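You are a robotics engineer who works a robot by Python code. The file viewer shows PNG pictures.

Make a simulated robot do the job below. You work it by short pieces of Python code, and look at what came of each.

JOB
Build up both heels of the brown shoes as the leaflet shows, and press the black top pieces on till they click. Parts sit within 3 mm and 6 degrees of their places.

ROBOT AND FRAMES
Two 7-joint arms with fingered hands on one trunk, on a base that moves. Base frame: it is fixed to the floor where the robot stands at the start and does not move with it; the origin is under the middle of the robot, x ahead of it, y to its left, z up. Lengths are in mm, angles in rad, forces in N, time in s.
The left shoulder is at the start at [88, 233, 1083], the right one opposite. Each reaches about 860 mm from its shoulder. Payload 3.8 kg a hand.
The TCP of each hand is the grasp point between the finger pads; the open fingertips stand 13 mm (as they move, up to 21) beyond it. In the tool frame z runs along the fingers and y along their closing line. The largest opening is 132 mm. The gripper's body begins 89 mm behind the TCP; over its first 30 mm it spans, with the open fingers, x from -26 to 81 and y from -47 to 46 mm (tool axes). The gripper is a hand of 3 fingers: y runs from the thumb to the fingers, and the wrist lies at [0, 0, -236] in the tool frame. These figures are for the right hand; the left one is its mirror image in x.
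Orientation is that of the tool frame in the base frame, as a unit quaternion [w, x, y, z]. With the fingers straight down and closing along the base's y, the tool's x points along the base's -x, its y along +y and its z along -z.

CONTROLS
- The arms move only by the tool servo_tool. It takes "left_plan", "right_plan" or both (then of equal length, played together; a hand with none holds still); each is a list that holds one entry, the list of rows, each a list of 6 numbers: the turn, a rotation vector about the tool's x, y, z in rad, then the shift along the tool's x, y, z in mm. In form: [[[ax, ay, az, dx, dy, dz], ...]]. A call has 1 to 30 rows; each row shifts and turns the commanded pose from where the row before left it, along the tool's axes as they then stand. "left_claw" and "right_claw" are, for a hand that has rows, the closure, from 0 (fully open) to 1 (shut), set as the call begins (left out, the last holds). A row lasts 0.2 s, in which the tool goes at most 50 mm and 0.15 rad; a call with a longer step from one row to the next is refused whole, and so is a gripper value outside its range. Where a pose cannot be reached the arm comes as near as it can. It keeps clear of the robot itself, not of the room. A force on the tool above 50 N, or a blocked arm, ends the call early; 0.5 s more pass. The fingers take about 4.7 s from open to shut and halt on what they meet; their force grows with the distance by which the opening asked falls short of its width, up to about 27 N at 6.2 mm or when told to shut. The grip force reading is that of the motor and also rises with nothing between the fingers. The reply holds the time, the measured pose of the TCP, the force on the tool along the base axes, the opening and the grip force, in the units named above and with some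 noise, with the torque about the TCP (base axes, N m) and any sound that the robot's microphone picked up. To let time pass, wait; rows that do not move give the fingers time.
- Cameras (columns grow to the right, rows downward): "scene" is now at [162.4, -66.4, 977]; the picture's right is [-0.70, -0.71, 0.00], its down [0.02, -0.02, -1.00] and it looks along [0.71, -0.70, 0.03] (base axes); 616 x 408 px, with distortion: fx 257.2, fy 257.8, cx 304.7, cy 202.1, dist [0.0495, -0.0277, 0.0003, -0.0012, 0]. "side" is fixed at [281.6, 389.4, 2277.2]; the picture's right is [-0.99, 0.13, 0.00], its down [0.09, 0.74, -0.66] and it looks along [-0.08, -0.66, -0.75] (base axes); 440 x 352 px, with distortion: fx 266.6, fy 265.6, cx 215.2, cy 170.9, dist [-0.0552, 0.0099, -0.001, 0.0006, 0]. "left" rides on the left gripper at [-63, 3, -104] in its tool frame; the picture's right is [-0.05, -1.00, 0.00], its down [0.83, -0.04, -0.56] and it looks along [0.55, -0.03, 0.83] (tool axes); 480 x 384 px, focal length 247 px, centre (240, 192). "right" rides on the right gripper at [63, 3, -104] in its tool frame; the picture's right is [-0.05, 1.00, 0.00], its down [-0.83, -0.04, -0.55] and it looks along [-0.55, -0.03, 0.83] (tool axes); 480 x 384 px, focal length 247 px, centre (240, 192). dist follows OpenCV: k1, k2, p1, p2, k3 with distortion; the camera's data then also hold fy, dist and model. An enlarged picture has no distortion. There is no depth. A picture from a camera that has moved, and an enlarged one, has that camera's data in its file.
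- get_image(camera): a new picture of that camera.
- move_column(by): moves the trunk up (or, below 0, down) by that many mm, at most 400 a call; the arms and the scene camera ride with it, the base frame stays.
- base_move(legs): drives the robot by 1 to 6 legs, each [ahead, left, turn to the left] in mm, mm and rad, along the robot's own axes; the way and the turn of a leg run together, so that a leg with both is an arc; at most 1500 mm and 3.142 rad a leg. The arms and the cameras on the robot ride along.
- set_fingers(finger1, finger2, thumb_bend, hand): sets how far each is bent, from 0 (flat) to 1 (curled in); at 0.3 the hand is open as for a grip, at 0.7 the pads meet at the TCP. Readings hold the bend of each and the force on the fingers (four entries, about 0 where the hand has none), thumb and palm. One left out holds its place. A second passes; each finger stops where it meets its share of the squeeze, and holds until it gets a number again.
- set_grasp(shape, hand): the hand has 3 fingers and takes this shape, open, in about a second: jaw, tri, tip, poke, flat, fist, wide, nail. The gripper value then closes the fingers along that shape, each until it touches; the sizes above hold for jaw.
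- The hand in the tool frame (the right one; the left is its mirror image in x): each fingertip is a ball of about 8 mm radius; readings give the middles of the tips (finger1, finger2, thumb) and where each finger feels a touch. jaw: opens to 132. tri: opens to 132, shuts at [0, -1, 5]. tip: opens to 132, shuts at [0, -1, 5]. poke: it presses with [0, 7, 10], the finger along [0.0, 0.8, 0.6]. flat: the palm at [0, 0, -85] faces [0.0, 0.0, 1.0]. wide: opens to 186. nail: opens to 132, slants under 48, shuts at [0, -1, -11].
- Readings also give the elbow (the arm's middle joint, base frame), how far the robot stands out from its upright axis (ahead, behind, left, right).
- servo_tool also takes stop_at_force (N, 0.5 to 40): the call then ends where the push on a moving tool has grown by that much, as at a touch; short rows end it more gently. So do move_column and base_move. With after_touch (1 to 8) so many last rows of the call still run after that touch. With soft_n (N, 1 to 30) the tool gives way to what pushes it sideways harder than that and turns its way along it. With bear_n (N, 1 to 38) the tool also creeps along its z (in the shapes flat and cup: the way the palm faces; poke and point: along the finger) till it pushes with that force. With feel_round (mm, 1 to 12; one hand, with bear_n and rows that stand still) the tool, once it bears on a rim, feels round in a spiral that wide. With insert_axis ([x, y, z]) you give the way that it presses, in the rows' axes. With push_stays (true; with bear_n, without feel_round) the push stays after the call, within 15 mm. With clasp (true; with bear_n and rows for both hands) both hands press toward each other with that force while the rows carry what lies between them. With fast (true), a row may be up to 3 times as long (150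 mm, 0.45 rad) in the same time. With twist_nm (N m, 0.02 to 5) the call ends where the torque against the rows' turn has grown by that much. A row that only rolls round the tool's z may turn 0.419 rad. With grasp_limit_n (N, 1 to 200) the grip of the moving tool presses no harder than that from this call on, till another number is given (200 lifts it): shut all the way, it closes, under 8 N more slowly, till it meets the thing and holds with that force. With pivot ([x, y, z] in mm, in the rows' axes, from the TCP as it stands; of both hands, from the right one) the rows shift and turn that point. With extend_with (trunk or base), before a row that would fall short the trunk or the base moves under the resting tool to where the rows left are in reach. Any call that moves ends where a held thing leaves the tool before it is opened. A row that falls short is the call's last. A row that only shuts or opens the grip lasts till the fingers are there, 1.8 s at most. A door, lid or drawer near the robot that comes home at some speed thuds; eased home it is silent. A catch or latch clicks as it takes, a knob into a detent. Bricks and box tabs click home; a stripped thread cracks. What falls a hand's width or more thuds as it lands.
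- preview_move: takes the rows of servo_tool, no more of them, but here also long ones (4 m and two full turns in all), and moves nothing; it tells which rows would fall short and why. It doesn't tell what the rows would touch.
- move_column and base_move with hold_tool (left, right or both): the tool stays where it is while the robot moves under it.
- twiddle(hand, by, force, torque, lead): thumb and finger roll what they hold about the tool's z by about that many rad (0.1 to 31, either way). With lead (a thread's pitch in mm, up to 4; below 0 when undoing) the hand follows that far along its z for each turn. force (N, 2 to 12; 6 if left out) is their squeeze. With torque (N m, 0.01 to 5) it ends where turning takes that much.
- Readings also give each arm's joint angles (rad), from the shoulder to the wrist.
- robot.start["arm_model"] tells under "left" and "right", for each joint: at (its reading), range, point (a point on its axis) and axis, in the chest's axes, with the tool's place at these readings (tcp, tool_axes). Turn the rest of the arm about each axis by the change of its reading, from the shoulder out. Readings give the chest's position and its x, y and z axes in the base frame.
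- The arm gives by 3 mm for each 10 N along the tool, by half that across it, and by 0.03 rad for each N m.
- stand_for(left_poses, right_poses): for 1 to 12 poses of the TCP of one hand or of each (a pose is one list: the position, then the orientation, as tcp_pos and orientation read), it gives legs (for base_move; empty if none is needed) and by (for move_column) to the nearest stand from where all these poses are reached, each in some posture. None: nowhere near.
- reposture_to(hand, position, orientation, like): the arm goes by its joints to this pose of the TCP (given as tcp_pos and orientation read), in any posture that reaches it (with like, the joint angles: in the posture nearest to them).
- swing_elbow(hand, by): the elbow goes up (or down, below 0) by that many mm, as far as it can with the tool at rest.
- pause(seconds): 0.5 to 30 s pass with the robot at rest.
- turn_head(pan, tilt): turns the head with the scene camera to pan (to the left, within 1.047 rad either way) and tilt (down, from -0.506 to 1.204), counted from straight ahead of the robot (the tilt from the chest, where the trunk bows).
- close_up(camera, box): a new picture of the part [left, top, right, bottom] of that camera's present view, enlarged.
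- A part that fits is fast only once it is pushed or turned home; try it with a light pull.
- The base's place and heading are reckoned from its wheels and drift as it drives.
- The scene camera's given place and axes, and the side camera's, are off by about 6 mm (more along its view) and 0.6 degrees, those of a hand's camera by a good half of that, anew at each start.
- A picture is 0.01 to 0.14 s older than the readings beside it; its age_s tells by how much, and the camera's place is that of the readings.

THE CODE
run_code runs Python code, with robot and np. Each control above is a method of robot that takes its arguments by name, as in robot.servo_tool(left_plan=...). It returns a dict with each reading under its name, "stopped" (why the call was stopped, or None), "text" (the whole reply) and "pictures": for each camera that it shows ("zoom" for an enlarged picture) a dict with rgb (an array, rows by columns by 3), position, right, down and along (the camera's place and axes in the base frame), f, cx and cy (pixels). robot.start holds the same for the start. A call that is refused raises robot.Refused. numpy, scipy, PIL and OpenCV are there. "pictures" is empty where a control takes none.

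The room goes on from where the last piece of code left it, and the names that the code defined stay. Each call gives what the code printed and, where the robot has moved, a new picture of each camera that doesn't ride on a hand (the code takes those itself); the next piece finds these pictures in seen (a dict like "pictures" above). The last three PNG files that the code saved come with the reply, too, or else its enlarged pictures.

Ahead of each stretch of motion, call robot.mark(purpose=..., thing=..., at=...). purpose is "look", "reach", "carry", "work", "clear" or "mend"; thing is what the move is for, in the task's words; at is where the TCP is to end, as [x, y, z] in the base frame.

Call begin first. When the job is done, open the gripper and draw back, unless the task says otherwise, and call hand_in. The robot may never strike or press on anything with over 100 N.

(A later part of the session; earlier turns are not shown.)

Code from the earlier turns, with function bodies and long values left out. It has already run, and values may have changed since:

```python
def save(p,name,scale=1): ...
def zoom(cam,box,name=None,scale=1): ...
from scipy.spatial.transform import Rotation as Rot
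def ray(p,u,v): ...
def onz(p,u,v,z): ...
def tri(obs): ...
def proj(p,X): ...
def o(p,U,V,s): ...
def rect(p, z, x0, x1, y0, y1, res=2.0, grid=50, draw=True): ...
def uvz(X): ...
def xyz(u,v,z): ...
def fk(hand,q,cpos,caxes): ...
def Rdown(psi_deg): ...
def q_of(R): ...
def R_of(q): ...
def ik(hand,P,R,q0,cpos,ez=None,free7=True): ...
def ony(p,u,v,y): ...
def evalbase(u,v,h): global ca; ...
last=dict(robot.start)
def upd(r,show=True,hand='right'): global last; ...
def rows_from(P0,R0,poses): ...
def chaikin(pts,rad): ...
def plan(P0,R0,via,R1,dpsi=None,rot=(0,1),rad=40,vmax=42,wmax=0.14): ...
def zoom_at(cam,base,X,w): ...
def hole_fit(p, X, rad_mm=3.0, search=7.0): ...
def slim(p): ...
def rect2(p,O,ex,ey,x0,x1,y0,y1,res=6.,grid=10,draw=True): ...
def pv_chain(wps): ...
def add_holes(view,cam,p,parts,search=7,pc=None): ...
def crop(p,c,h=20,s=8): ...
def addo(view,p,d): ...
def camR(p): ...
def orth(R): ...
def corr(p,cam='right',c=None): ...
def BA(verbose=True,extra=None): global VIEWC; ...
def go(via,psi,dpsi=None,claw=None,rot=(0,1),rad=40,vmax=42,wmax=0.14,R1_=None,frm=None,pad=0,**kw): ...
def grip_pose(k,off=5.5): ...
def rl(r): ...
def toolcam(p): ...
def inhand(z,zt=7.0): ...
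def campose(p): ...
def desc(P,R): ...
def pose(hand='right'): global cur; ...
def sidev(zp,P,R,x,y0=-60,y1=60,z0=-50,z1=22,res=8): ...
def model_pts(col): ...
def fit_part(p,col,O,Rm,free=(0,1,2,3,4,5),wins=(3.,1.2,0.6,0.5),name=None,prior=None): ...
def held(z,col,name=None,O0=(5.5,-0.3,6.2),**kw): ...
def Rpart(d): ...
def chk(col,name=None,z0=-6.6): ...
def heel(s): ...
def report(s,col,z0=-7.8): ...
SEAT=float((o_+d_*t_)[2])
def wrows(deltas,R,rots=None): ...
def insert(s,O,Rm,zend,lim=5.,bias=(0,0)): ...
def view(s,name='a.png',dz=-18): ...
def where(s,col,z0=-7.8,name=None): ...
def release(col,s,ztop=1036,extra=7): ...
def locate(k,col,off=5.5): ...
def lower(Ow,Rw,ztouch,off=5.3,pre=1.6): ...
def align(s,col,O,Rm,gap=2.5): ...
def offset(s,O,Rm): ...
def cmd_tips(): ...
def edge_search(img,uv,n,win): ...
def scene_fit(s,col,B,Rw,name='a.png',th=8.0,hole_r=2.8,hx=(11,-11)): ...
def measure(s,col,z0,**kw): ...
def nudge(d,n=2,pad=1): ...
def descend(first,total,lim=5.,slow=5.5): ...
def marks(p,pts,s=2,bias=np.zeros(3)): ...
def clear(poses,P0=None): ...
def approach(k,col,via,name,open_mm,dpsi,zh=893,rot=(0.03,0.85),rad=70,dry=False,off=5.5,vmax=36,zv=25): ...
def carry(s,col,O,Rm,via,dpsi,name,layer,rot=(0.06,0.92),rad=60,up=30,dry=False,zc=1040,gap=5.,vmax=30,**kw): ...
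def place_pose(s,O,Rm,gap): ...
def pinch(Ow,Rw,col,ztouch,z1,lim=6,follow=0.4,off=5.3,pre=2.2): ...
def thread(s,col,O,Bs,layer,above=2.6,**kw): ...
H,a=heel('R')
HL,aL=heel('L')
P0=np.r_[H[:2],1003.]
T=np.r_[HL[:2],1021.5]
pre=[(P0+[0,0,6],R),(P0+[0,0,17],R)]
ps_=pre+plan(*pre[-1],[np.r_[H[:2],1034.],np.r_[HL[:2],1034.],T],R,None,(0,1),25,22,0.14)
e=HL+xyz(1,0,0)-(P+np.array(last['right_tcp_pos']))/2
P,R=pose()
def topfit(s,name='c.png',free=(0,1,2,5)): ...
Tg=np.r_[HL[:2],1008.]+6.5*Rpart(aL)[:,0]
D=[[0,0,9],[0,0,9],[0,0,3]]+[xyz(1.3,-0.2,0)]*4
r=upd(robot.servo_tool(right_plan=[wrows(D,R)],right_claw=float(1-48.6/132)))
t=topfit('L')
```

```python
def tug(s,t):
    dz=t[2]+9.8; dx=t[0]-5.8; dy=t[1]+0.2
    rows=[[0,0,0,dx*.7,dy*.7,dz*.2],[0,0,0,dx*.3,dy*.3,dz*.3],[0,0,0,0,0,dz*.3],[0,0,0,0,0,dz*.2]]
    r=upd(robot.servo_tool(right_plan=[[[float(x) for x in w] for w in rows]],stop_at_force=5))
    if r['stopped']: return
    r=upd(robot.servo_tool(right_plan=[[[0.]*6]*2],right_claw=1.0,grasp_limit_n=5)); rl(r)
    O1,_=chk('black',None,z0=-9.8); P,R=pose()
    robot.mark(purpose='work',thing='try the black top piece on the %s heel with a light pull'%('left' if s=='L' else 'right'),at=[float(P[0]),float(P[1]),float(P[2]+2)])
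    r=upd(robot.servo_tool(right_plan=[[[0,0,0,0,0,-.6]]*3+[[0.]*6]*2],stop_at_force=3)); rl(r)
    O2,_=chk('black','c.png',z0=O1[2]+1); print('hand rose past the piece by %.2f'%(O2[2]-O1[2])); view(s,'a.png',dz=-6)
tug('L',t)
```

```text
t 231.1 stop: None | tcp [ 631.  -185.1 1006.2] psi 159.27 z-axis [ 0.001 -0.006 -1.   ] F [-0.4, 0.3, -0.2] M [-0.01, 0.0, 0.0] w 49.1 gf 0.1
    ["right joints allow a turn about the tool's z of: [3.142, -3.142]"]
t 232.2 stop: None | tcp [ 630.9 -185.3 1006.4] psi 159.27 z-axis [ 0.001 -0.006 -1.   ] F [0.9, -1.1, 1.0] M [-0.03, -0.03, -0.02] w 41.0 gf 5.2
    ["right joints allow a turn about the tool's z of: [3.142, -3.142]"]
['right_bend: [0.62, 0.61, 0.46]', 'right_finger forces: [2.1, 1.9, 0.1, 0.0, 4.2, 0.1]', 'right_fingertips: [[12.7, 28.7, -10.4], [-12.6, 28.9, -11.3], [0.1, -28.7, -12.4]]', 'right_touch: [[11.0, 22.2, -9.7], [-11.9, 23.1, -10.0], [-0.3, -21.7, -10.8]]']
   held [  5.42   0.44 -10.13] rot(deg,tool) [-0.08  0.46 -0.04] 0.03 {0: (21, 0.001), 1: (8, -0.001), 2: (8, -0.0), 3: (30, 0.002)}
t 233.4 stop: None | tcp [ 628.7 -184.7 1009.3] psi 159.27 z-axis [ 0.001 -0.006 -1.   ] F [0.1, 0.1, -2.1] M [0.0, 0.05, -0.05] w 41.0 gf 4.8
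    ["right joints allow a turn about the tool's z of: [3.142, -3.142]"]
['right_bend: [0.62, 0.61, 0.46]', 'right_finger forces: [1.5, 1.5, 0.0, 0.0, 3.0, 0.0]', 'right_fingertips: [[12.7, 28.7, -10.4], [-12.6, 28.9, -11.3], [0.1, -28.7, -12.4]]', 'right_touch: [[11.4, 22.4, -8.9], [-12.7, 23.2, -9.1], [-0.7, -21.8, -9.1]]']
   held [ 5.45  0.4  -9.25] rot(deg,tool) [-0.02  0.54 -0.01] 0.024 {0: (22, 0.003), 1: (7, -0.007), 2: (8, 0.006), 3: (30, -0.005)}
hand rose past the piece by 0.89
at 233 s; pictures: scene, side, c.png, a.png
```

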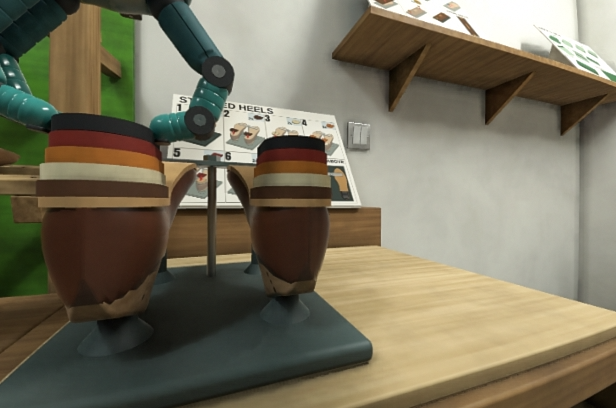

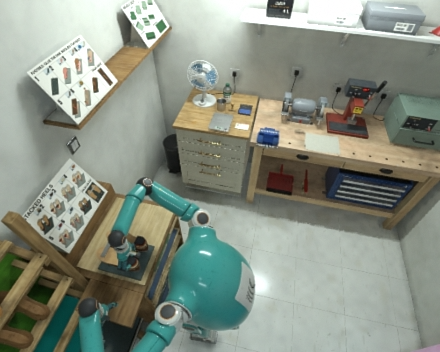

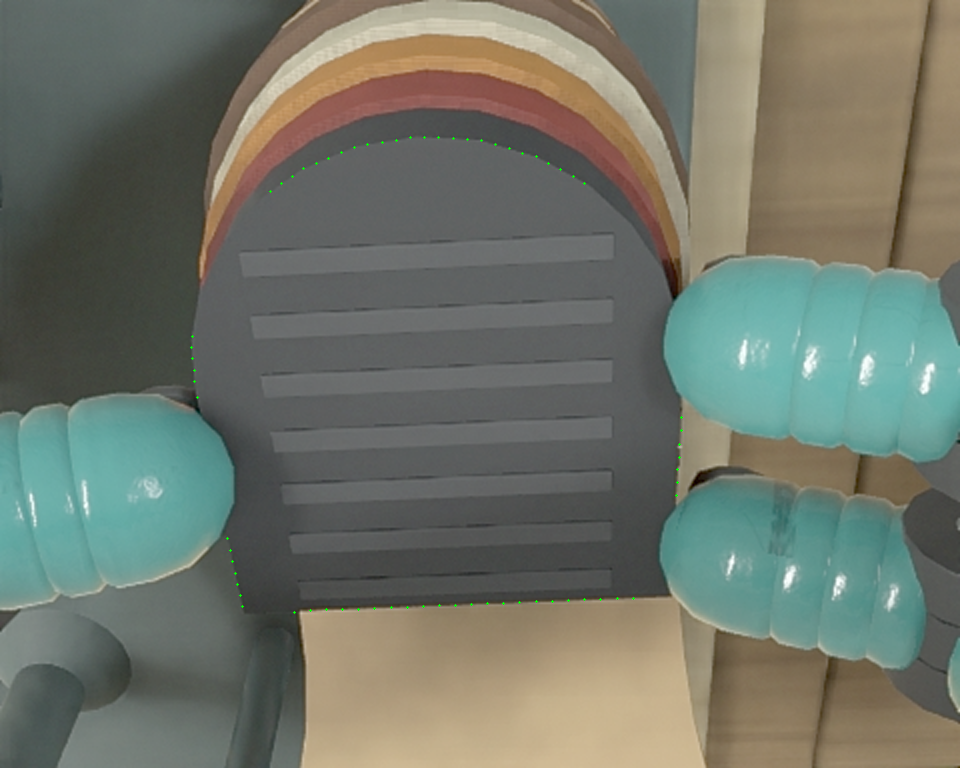

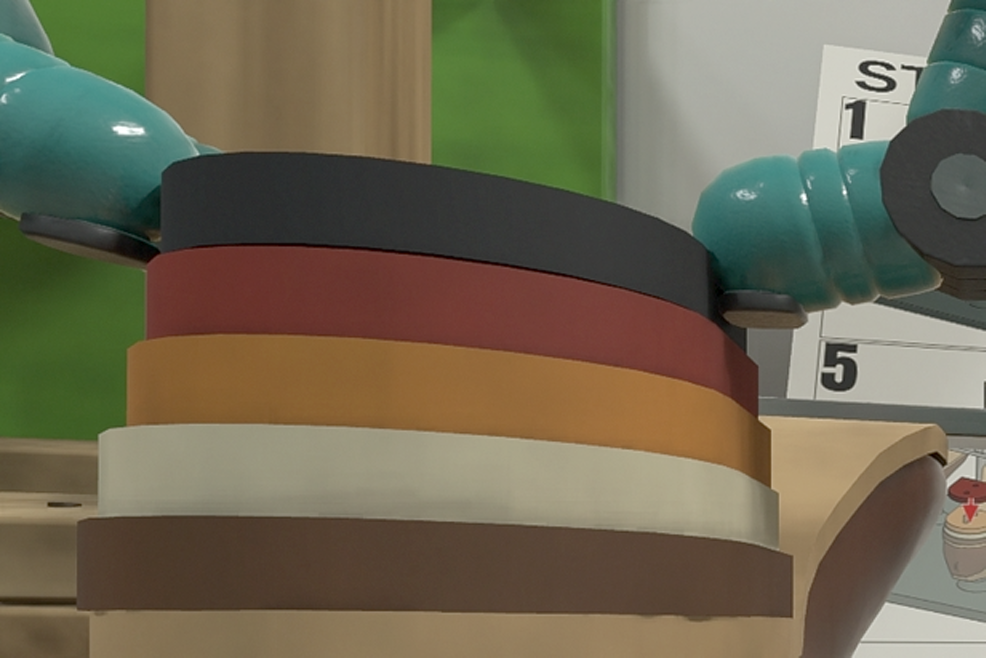

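```python
HR,aR=heel('R'); P0,R=pose(); T=np.r_[HR[:2],1024.]+7.2*Rpart(aR)[:,0]
pre=[(P0.copy(),R),(P0.copy(),R),(P0+[0,0,4],R),(P0+[0,0,14],R)]
ps_=pre+plan(*pre[-1],[np.r_[P0[:2],1036.],np.r_[T[:2],1036.],T],R,None,(0,1),25,22,0.14)
robot.mark(purpose='reach',thing='black top piece on the right heel, to try it',at=[float(T[0]),float(T[1]),1007])
r=upd(robot.servo_tool(right_plan=[rows_from(P0,R,ps_)],right_claw=float(1-48.6/132))); rl(r)
t=topfit('R','b.png')
if not r['stopped'] and abs(t[0]-5.8)<3 and abs(t[1])<3 and 3<t[2]<10: tug('R',t)
```

```text
t 236.7 stop: None | tcp [ 593.6 -290.8 1024.5] psi 159.13 z-axis [-0.001 -0.004 -1.   ] F [-0.1, -0.2, -0.1] M [0.04, 0.0, -0.01] w 49.1 gf 0.0
    ["right joints allow a turn about the tool's z of: [3.316, -3.142]"]
['right_bend: [0.59, 0.59, 0.42]', 'right_finger forces: [0.0, 0.0, 0.0, 0.1, 0.0, 0.1]', 'right_fingertips: [[11.9, 32.3, -10.7], [-12.4, 32.1, -9.5], [-0.1, -33.1, -11.7]]']
   top R off [0.28 0.09 0.26] rot [0.   0.   0.61] 0.037 | in tool [9.46 0.41 6.24]
at 237 s; pictures: scene, side, b.png
```

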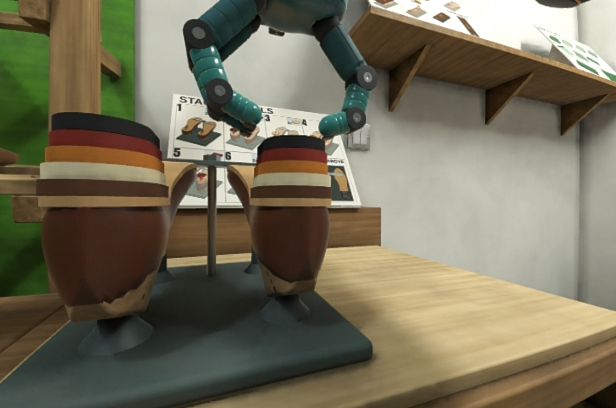

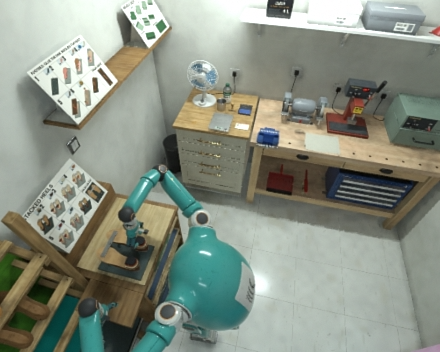

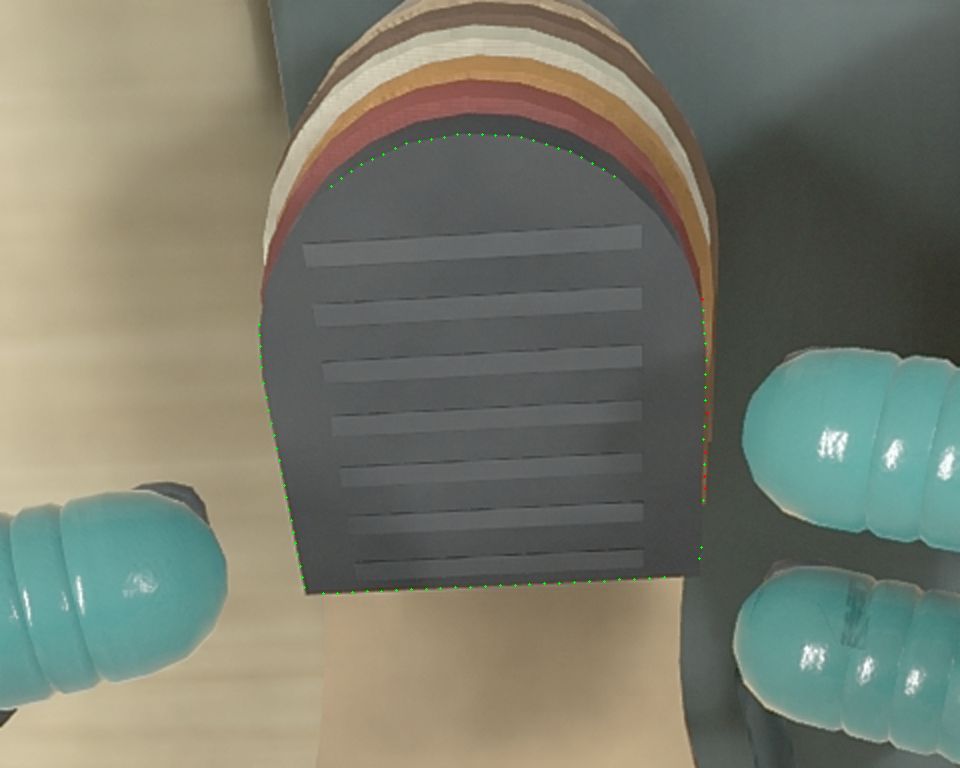

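```python
tug('R',t)
```

```text
t 237.9 stop: None | tcp [ 588.9 -288.4 1008.5] psi 159.13 z-axis [-0.001 -0.004 -1.   ] F [0.5, 1.1, -0.5] M [0.0, 0.03, 0.02] w 49.1 gf 0.0
    ["right joints allow a turn about the tool's z of: [3.316, -3.142]"]
t 238.8 stop: None | tcp [ 588.8 -288.3 1008.6] psi 159.27 z-axis [ 0.001 -0.006 -1.   ] F [0.0, -0.3, 0.4] M [-0.02, 0.0, 0.02] w 40.6 gf 4.9
    ["right joints allow a turn about the tool's z of: [3.316, -3.142]"]
['right_bend: [0.62, 0.62, 0.45]', 'right_finger forces: [1.7, 2.3, 0.0, 0.0, 3.6, 0.0]', 'right_fingertips: [[11.6, 27.5, -10.7], [-12.1, 28.8, -11.1], [-0.2, -29.1, -12.1]]', 'right_touch: [[10.5, 22.5, -9.8], [-12.5, 21.8, -9.7], [-0.3, -22.5, -9.9]]']
   held [ 5.    0.13 -9.99] rot(deg,tool) [-0.12  0.52 -0.28] 0.022 {0: (24, 0.0), 1: (7, 0.015), 2: (8, 0.004), 3: (30, -0.002)}
t 240.0 stop: None | tcp [ 588.6 -288.8 1009.3] psi 159.27 z-axis [-0.001 -0.006 -1.   ] F [0.4, -0.2, -0.6] M [0.01, -0.02, -0.03] w 40.3 gf 4.6
    ["right joints allow a turn about the tool's z of: [3.316, -3.142]"]
['right_bend: [0.62, 0.62, 0.45]', 'right_finger forces: [1.4, 1.3, 0.1, 0.1, 2.6, 0.0]', 'right_fingertips: [[11.6, 27.5, -10.7], [-11.6, 28.1, -11.0], [-0.2, -29.1, -12.1]]', 'right_touch: [[10.5, 21.4, -7.5], [-11.8, 22.2, -8.0], [0.1, -21.9, -8.0]]']
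   held [ 4.75 -0.   -8.46] rot(deg,tool) [-0.2   0.44 -0.34] 0.024 {0: (24, -0.0), 1: (5, -0.014), 2: (8, -0.005), 3: (30, -0.0)}
hand rose past the piece by 1.53
at 240 s; pictures: scene, side, c.png, a.png
```

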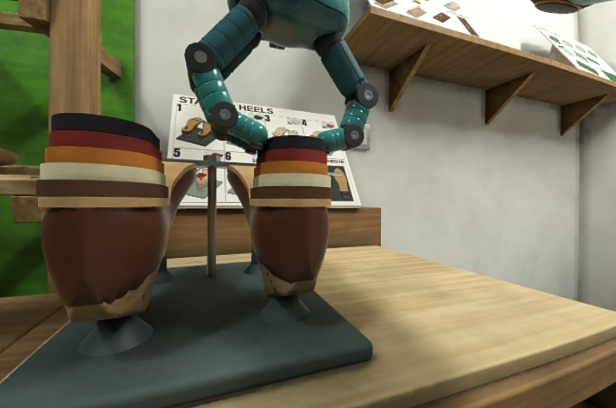

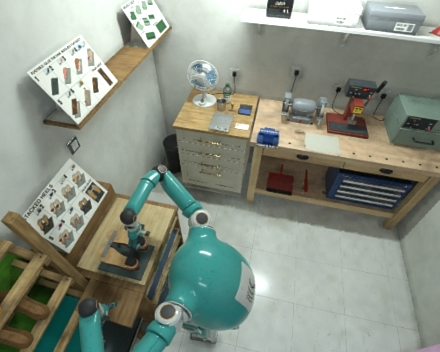

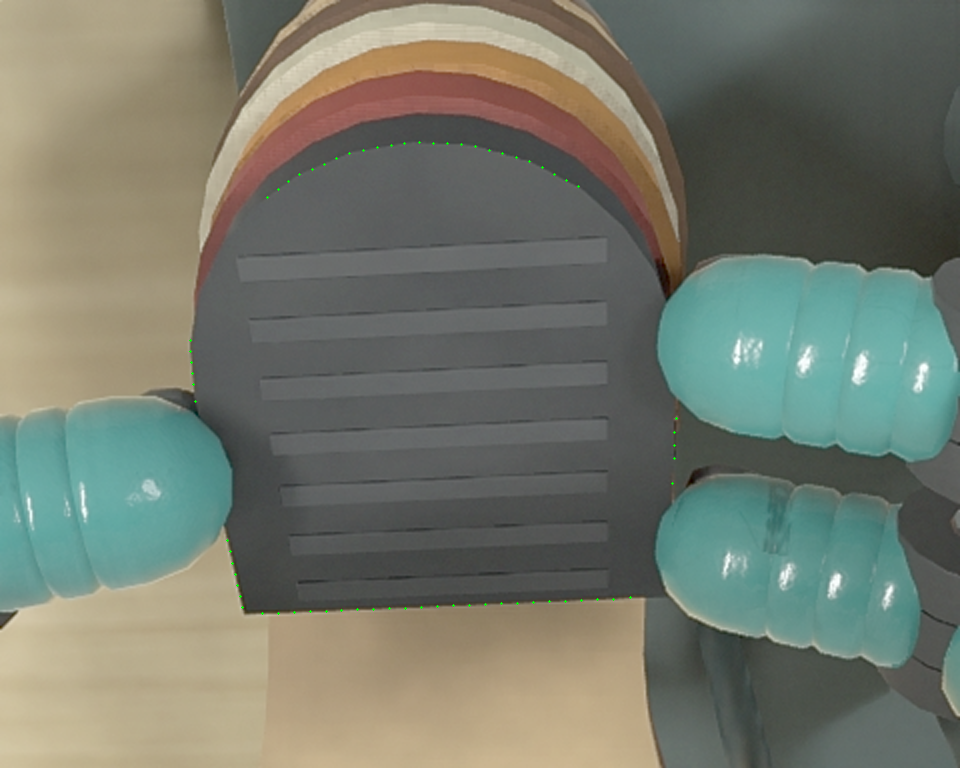

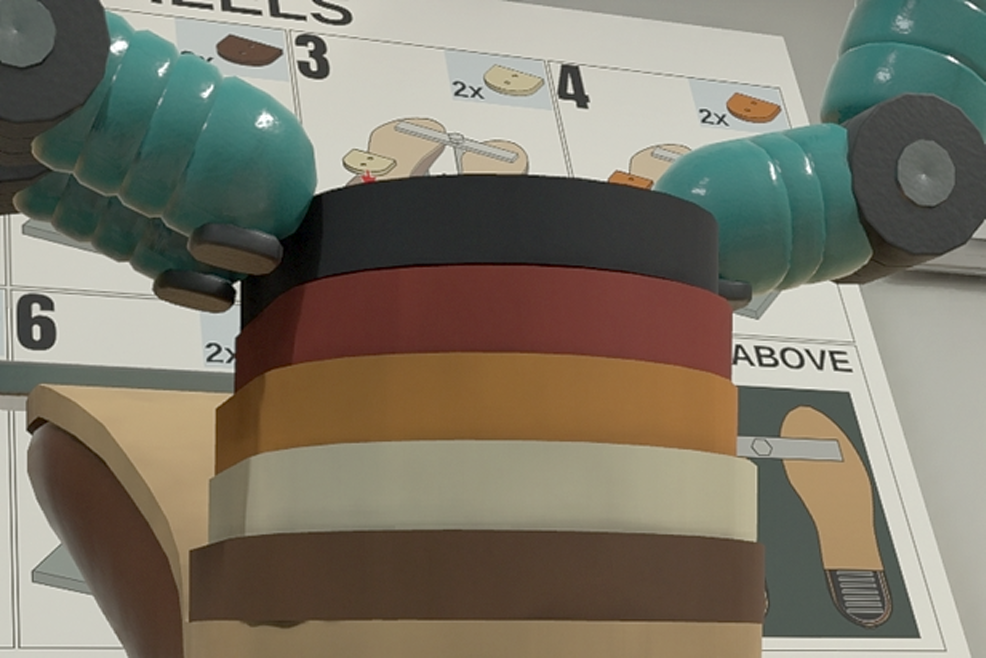

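```python
P0,R=pose(); T=xyz(615,-200,1130)
pre=[(P0.copy(),R),(P0+[0,0,3],R),(P0+[0,0,14],R)]
ps_=pre+plan(*pre[-1],[np.r_[P0[:2],1085.],T],R,None,(0,1),40,20,0.14); rows=rows_from(P0,R,ps_)
pv=robot.preview_move(right_plan=[rows])['text'].split('\n')[0]; print(len(rows),pv); assert pv.startswith('every')
robot.mark(purpose='clear',thing='finished heels',at=[float(x) for x in T])
r=upd(robot.servo_tool(right_plan=[rows],right_claw=0.0)); rl(r); print(last['left_grip_width'],uvz(np.array(last['left_tcp_pos'])))
zoom('scene',[20,70,380,308],'a.png',2); pose(); save(cur,'b.png',2)
sd=robot.get_image(camera='side')['pictures']['side']; z=zoom_at('side',sd,xyz(880,-90,980),170); save(z,'c.png',2)
```

```text
15 every row is in reach
t 244.9 stop: None | tcp [ 504.7 -403.4 1131.9] psi 159.27 z-axis [ 0.001 -0.004 -1.   ] F [0.1, -0.1, -0.7] M [0.04, 0.01, 0.02] w 131.4 gf 0.0
    ["right joints allow a turn about the tool's z of: [3.316, -2.618]"]
['right_bend: [0.3, 0.3, 0.3]', 'right_finger forces: [0.0, 0.0, 0.0, 0.0, 0.0, 0.0]', 'right_fingertips: [[12.0, 73.6, 5.4], [-11.6, 73.3, 4.8], [-0.1, -75.1, 3.8]]']
131.9 [641.468 323.109 986.   ]
at 245 s; pictures: scene, side, a.png, b.png, c.png
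```

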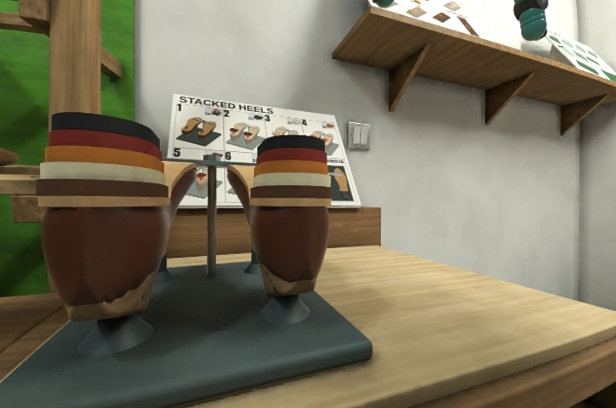

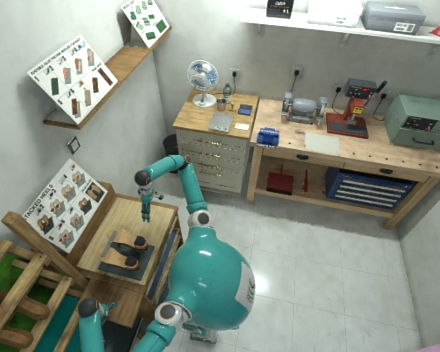

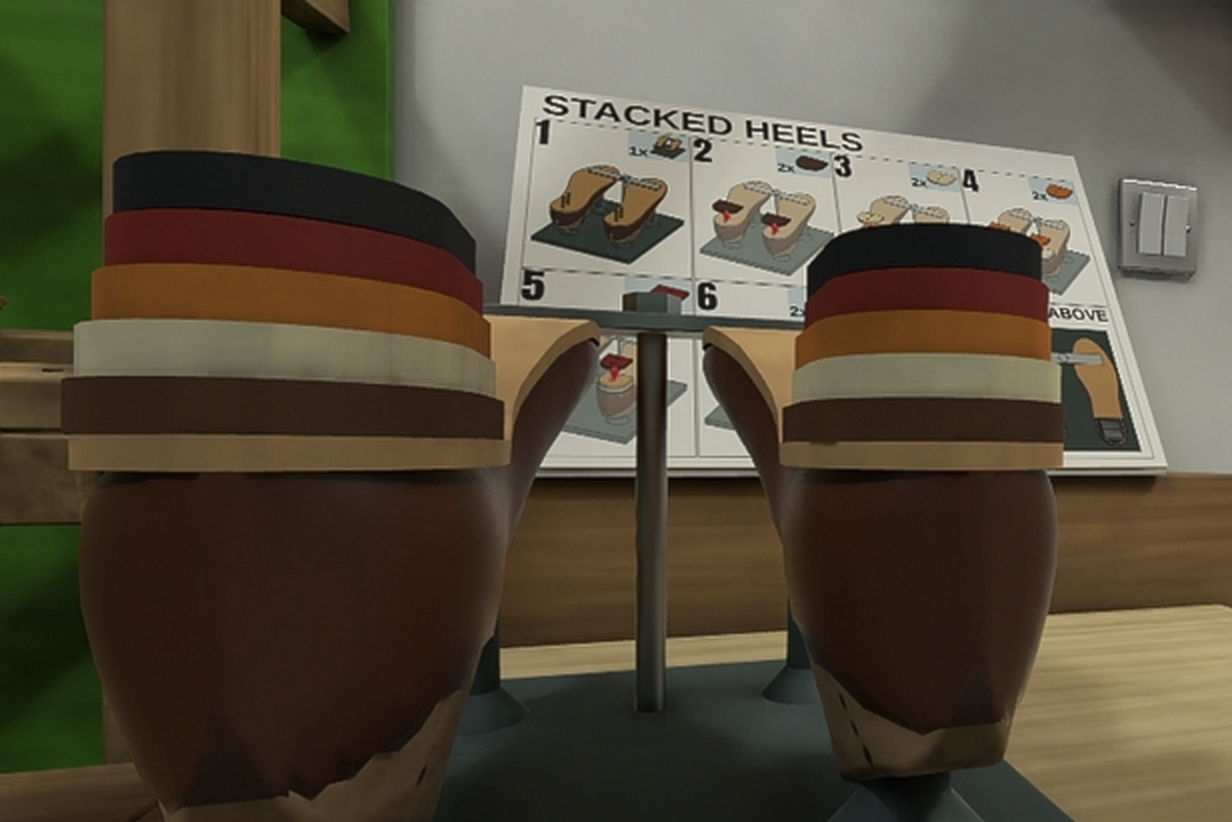

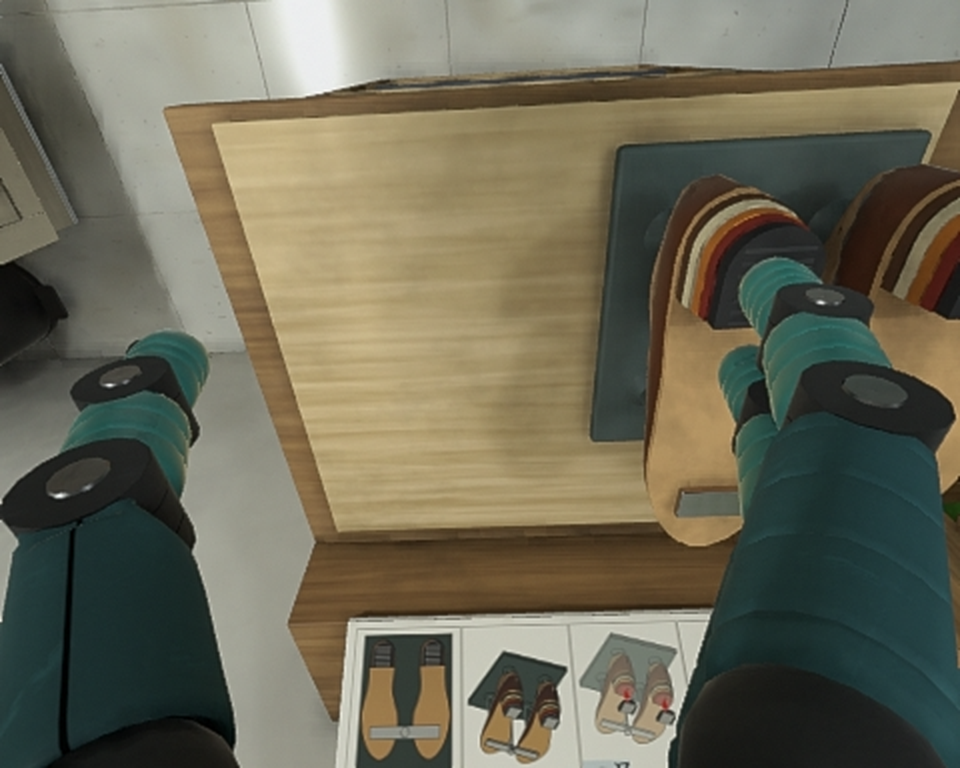

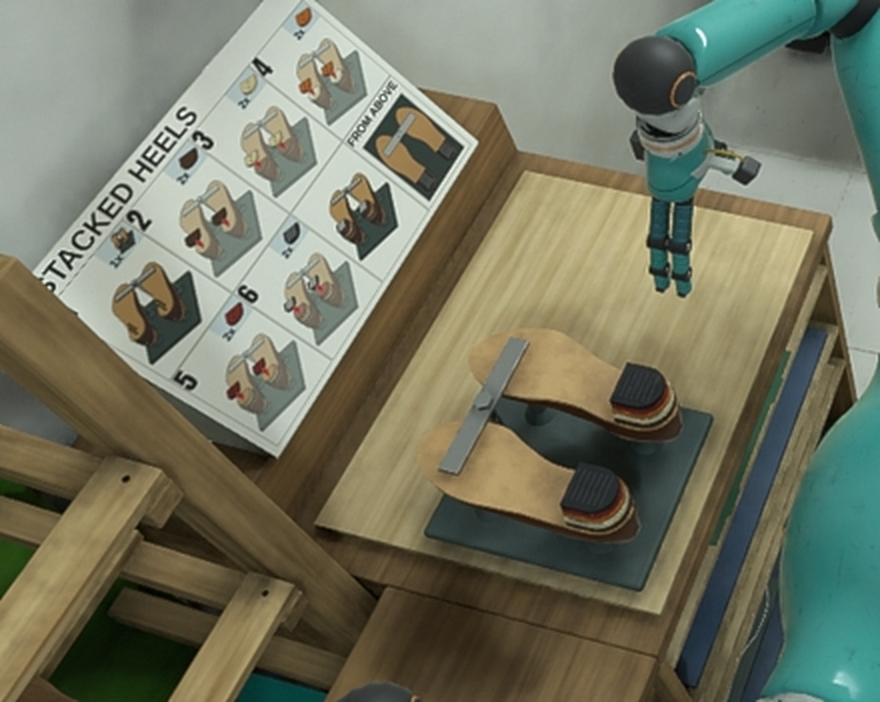

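Request:
hand_in()

```text
Handed in.
```

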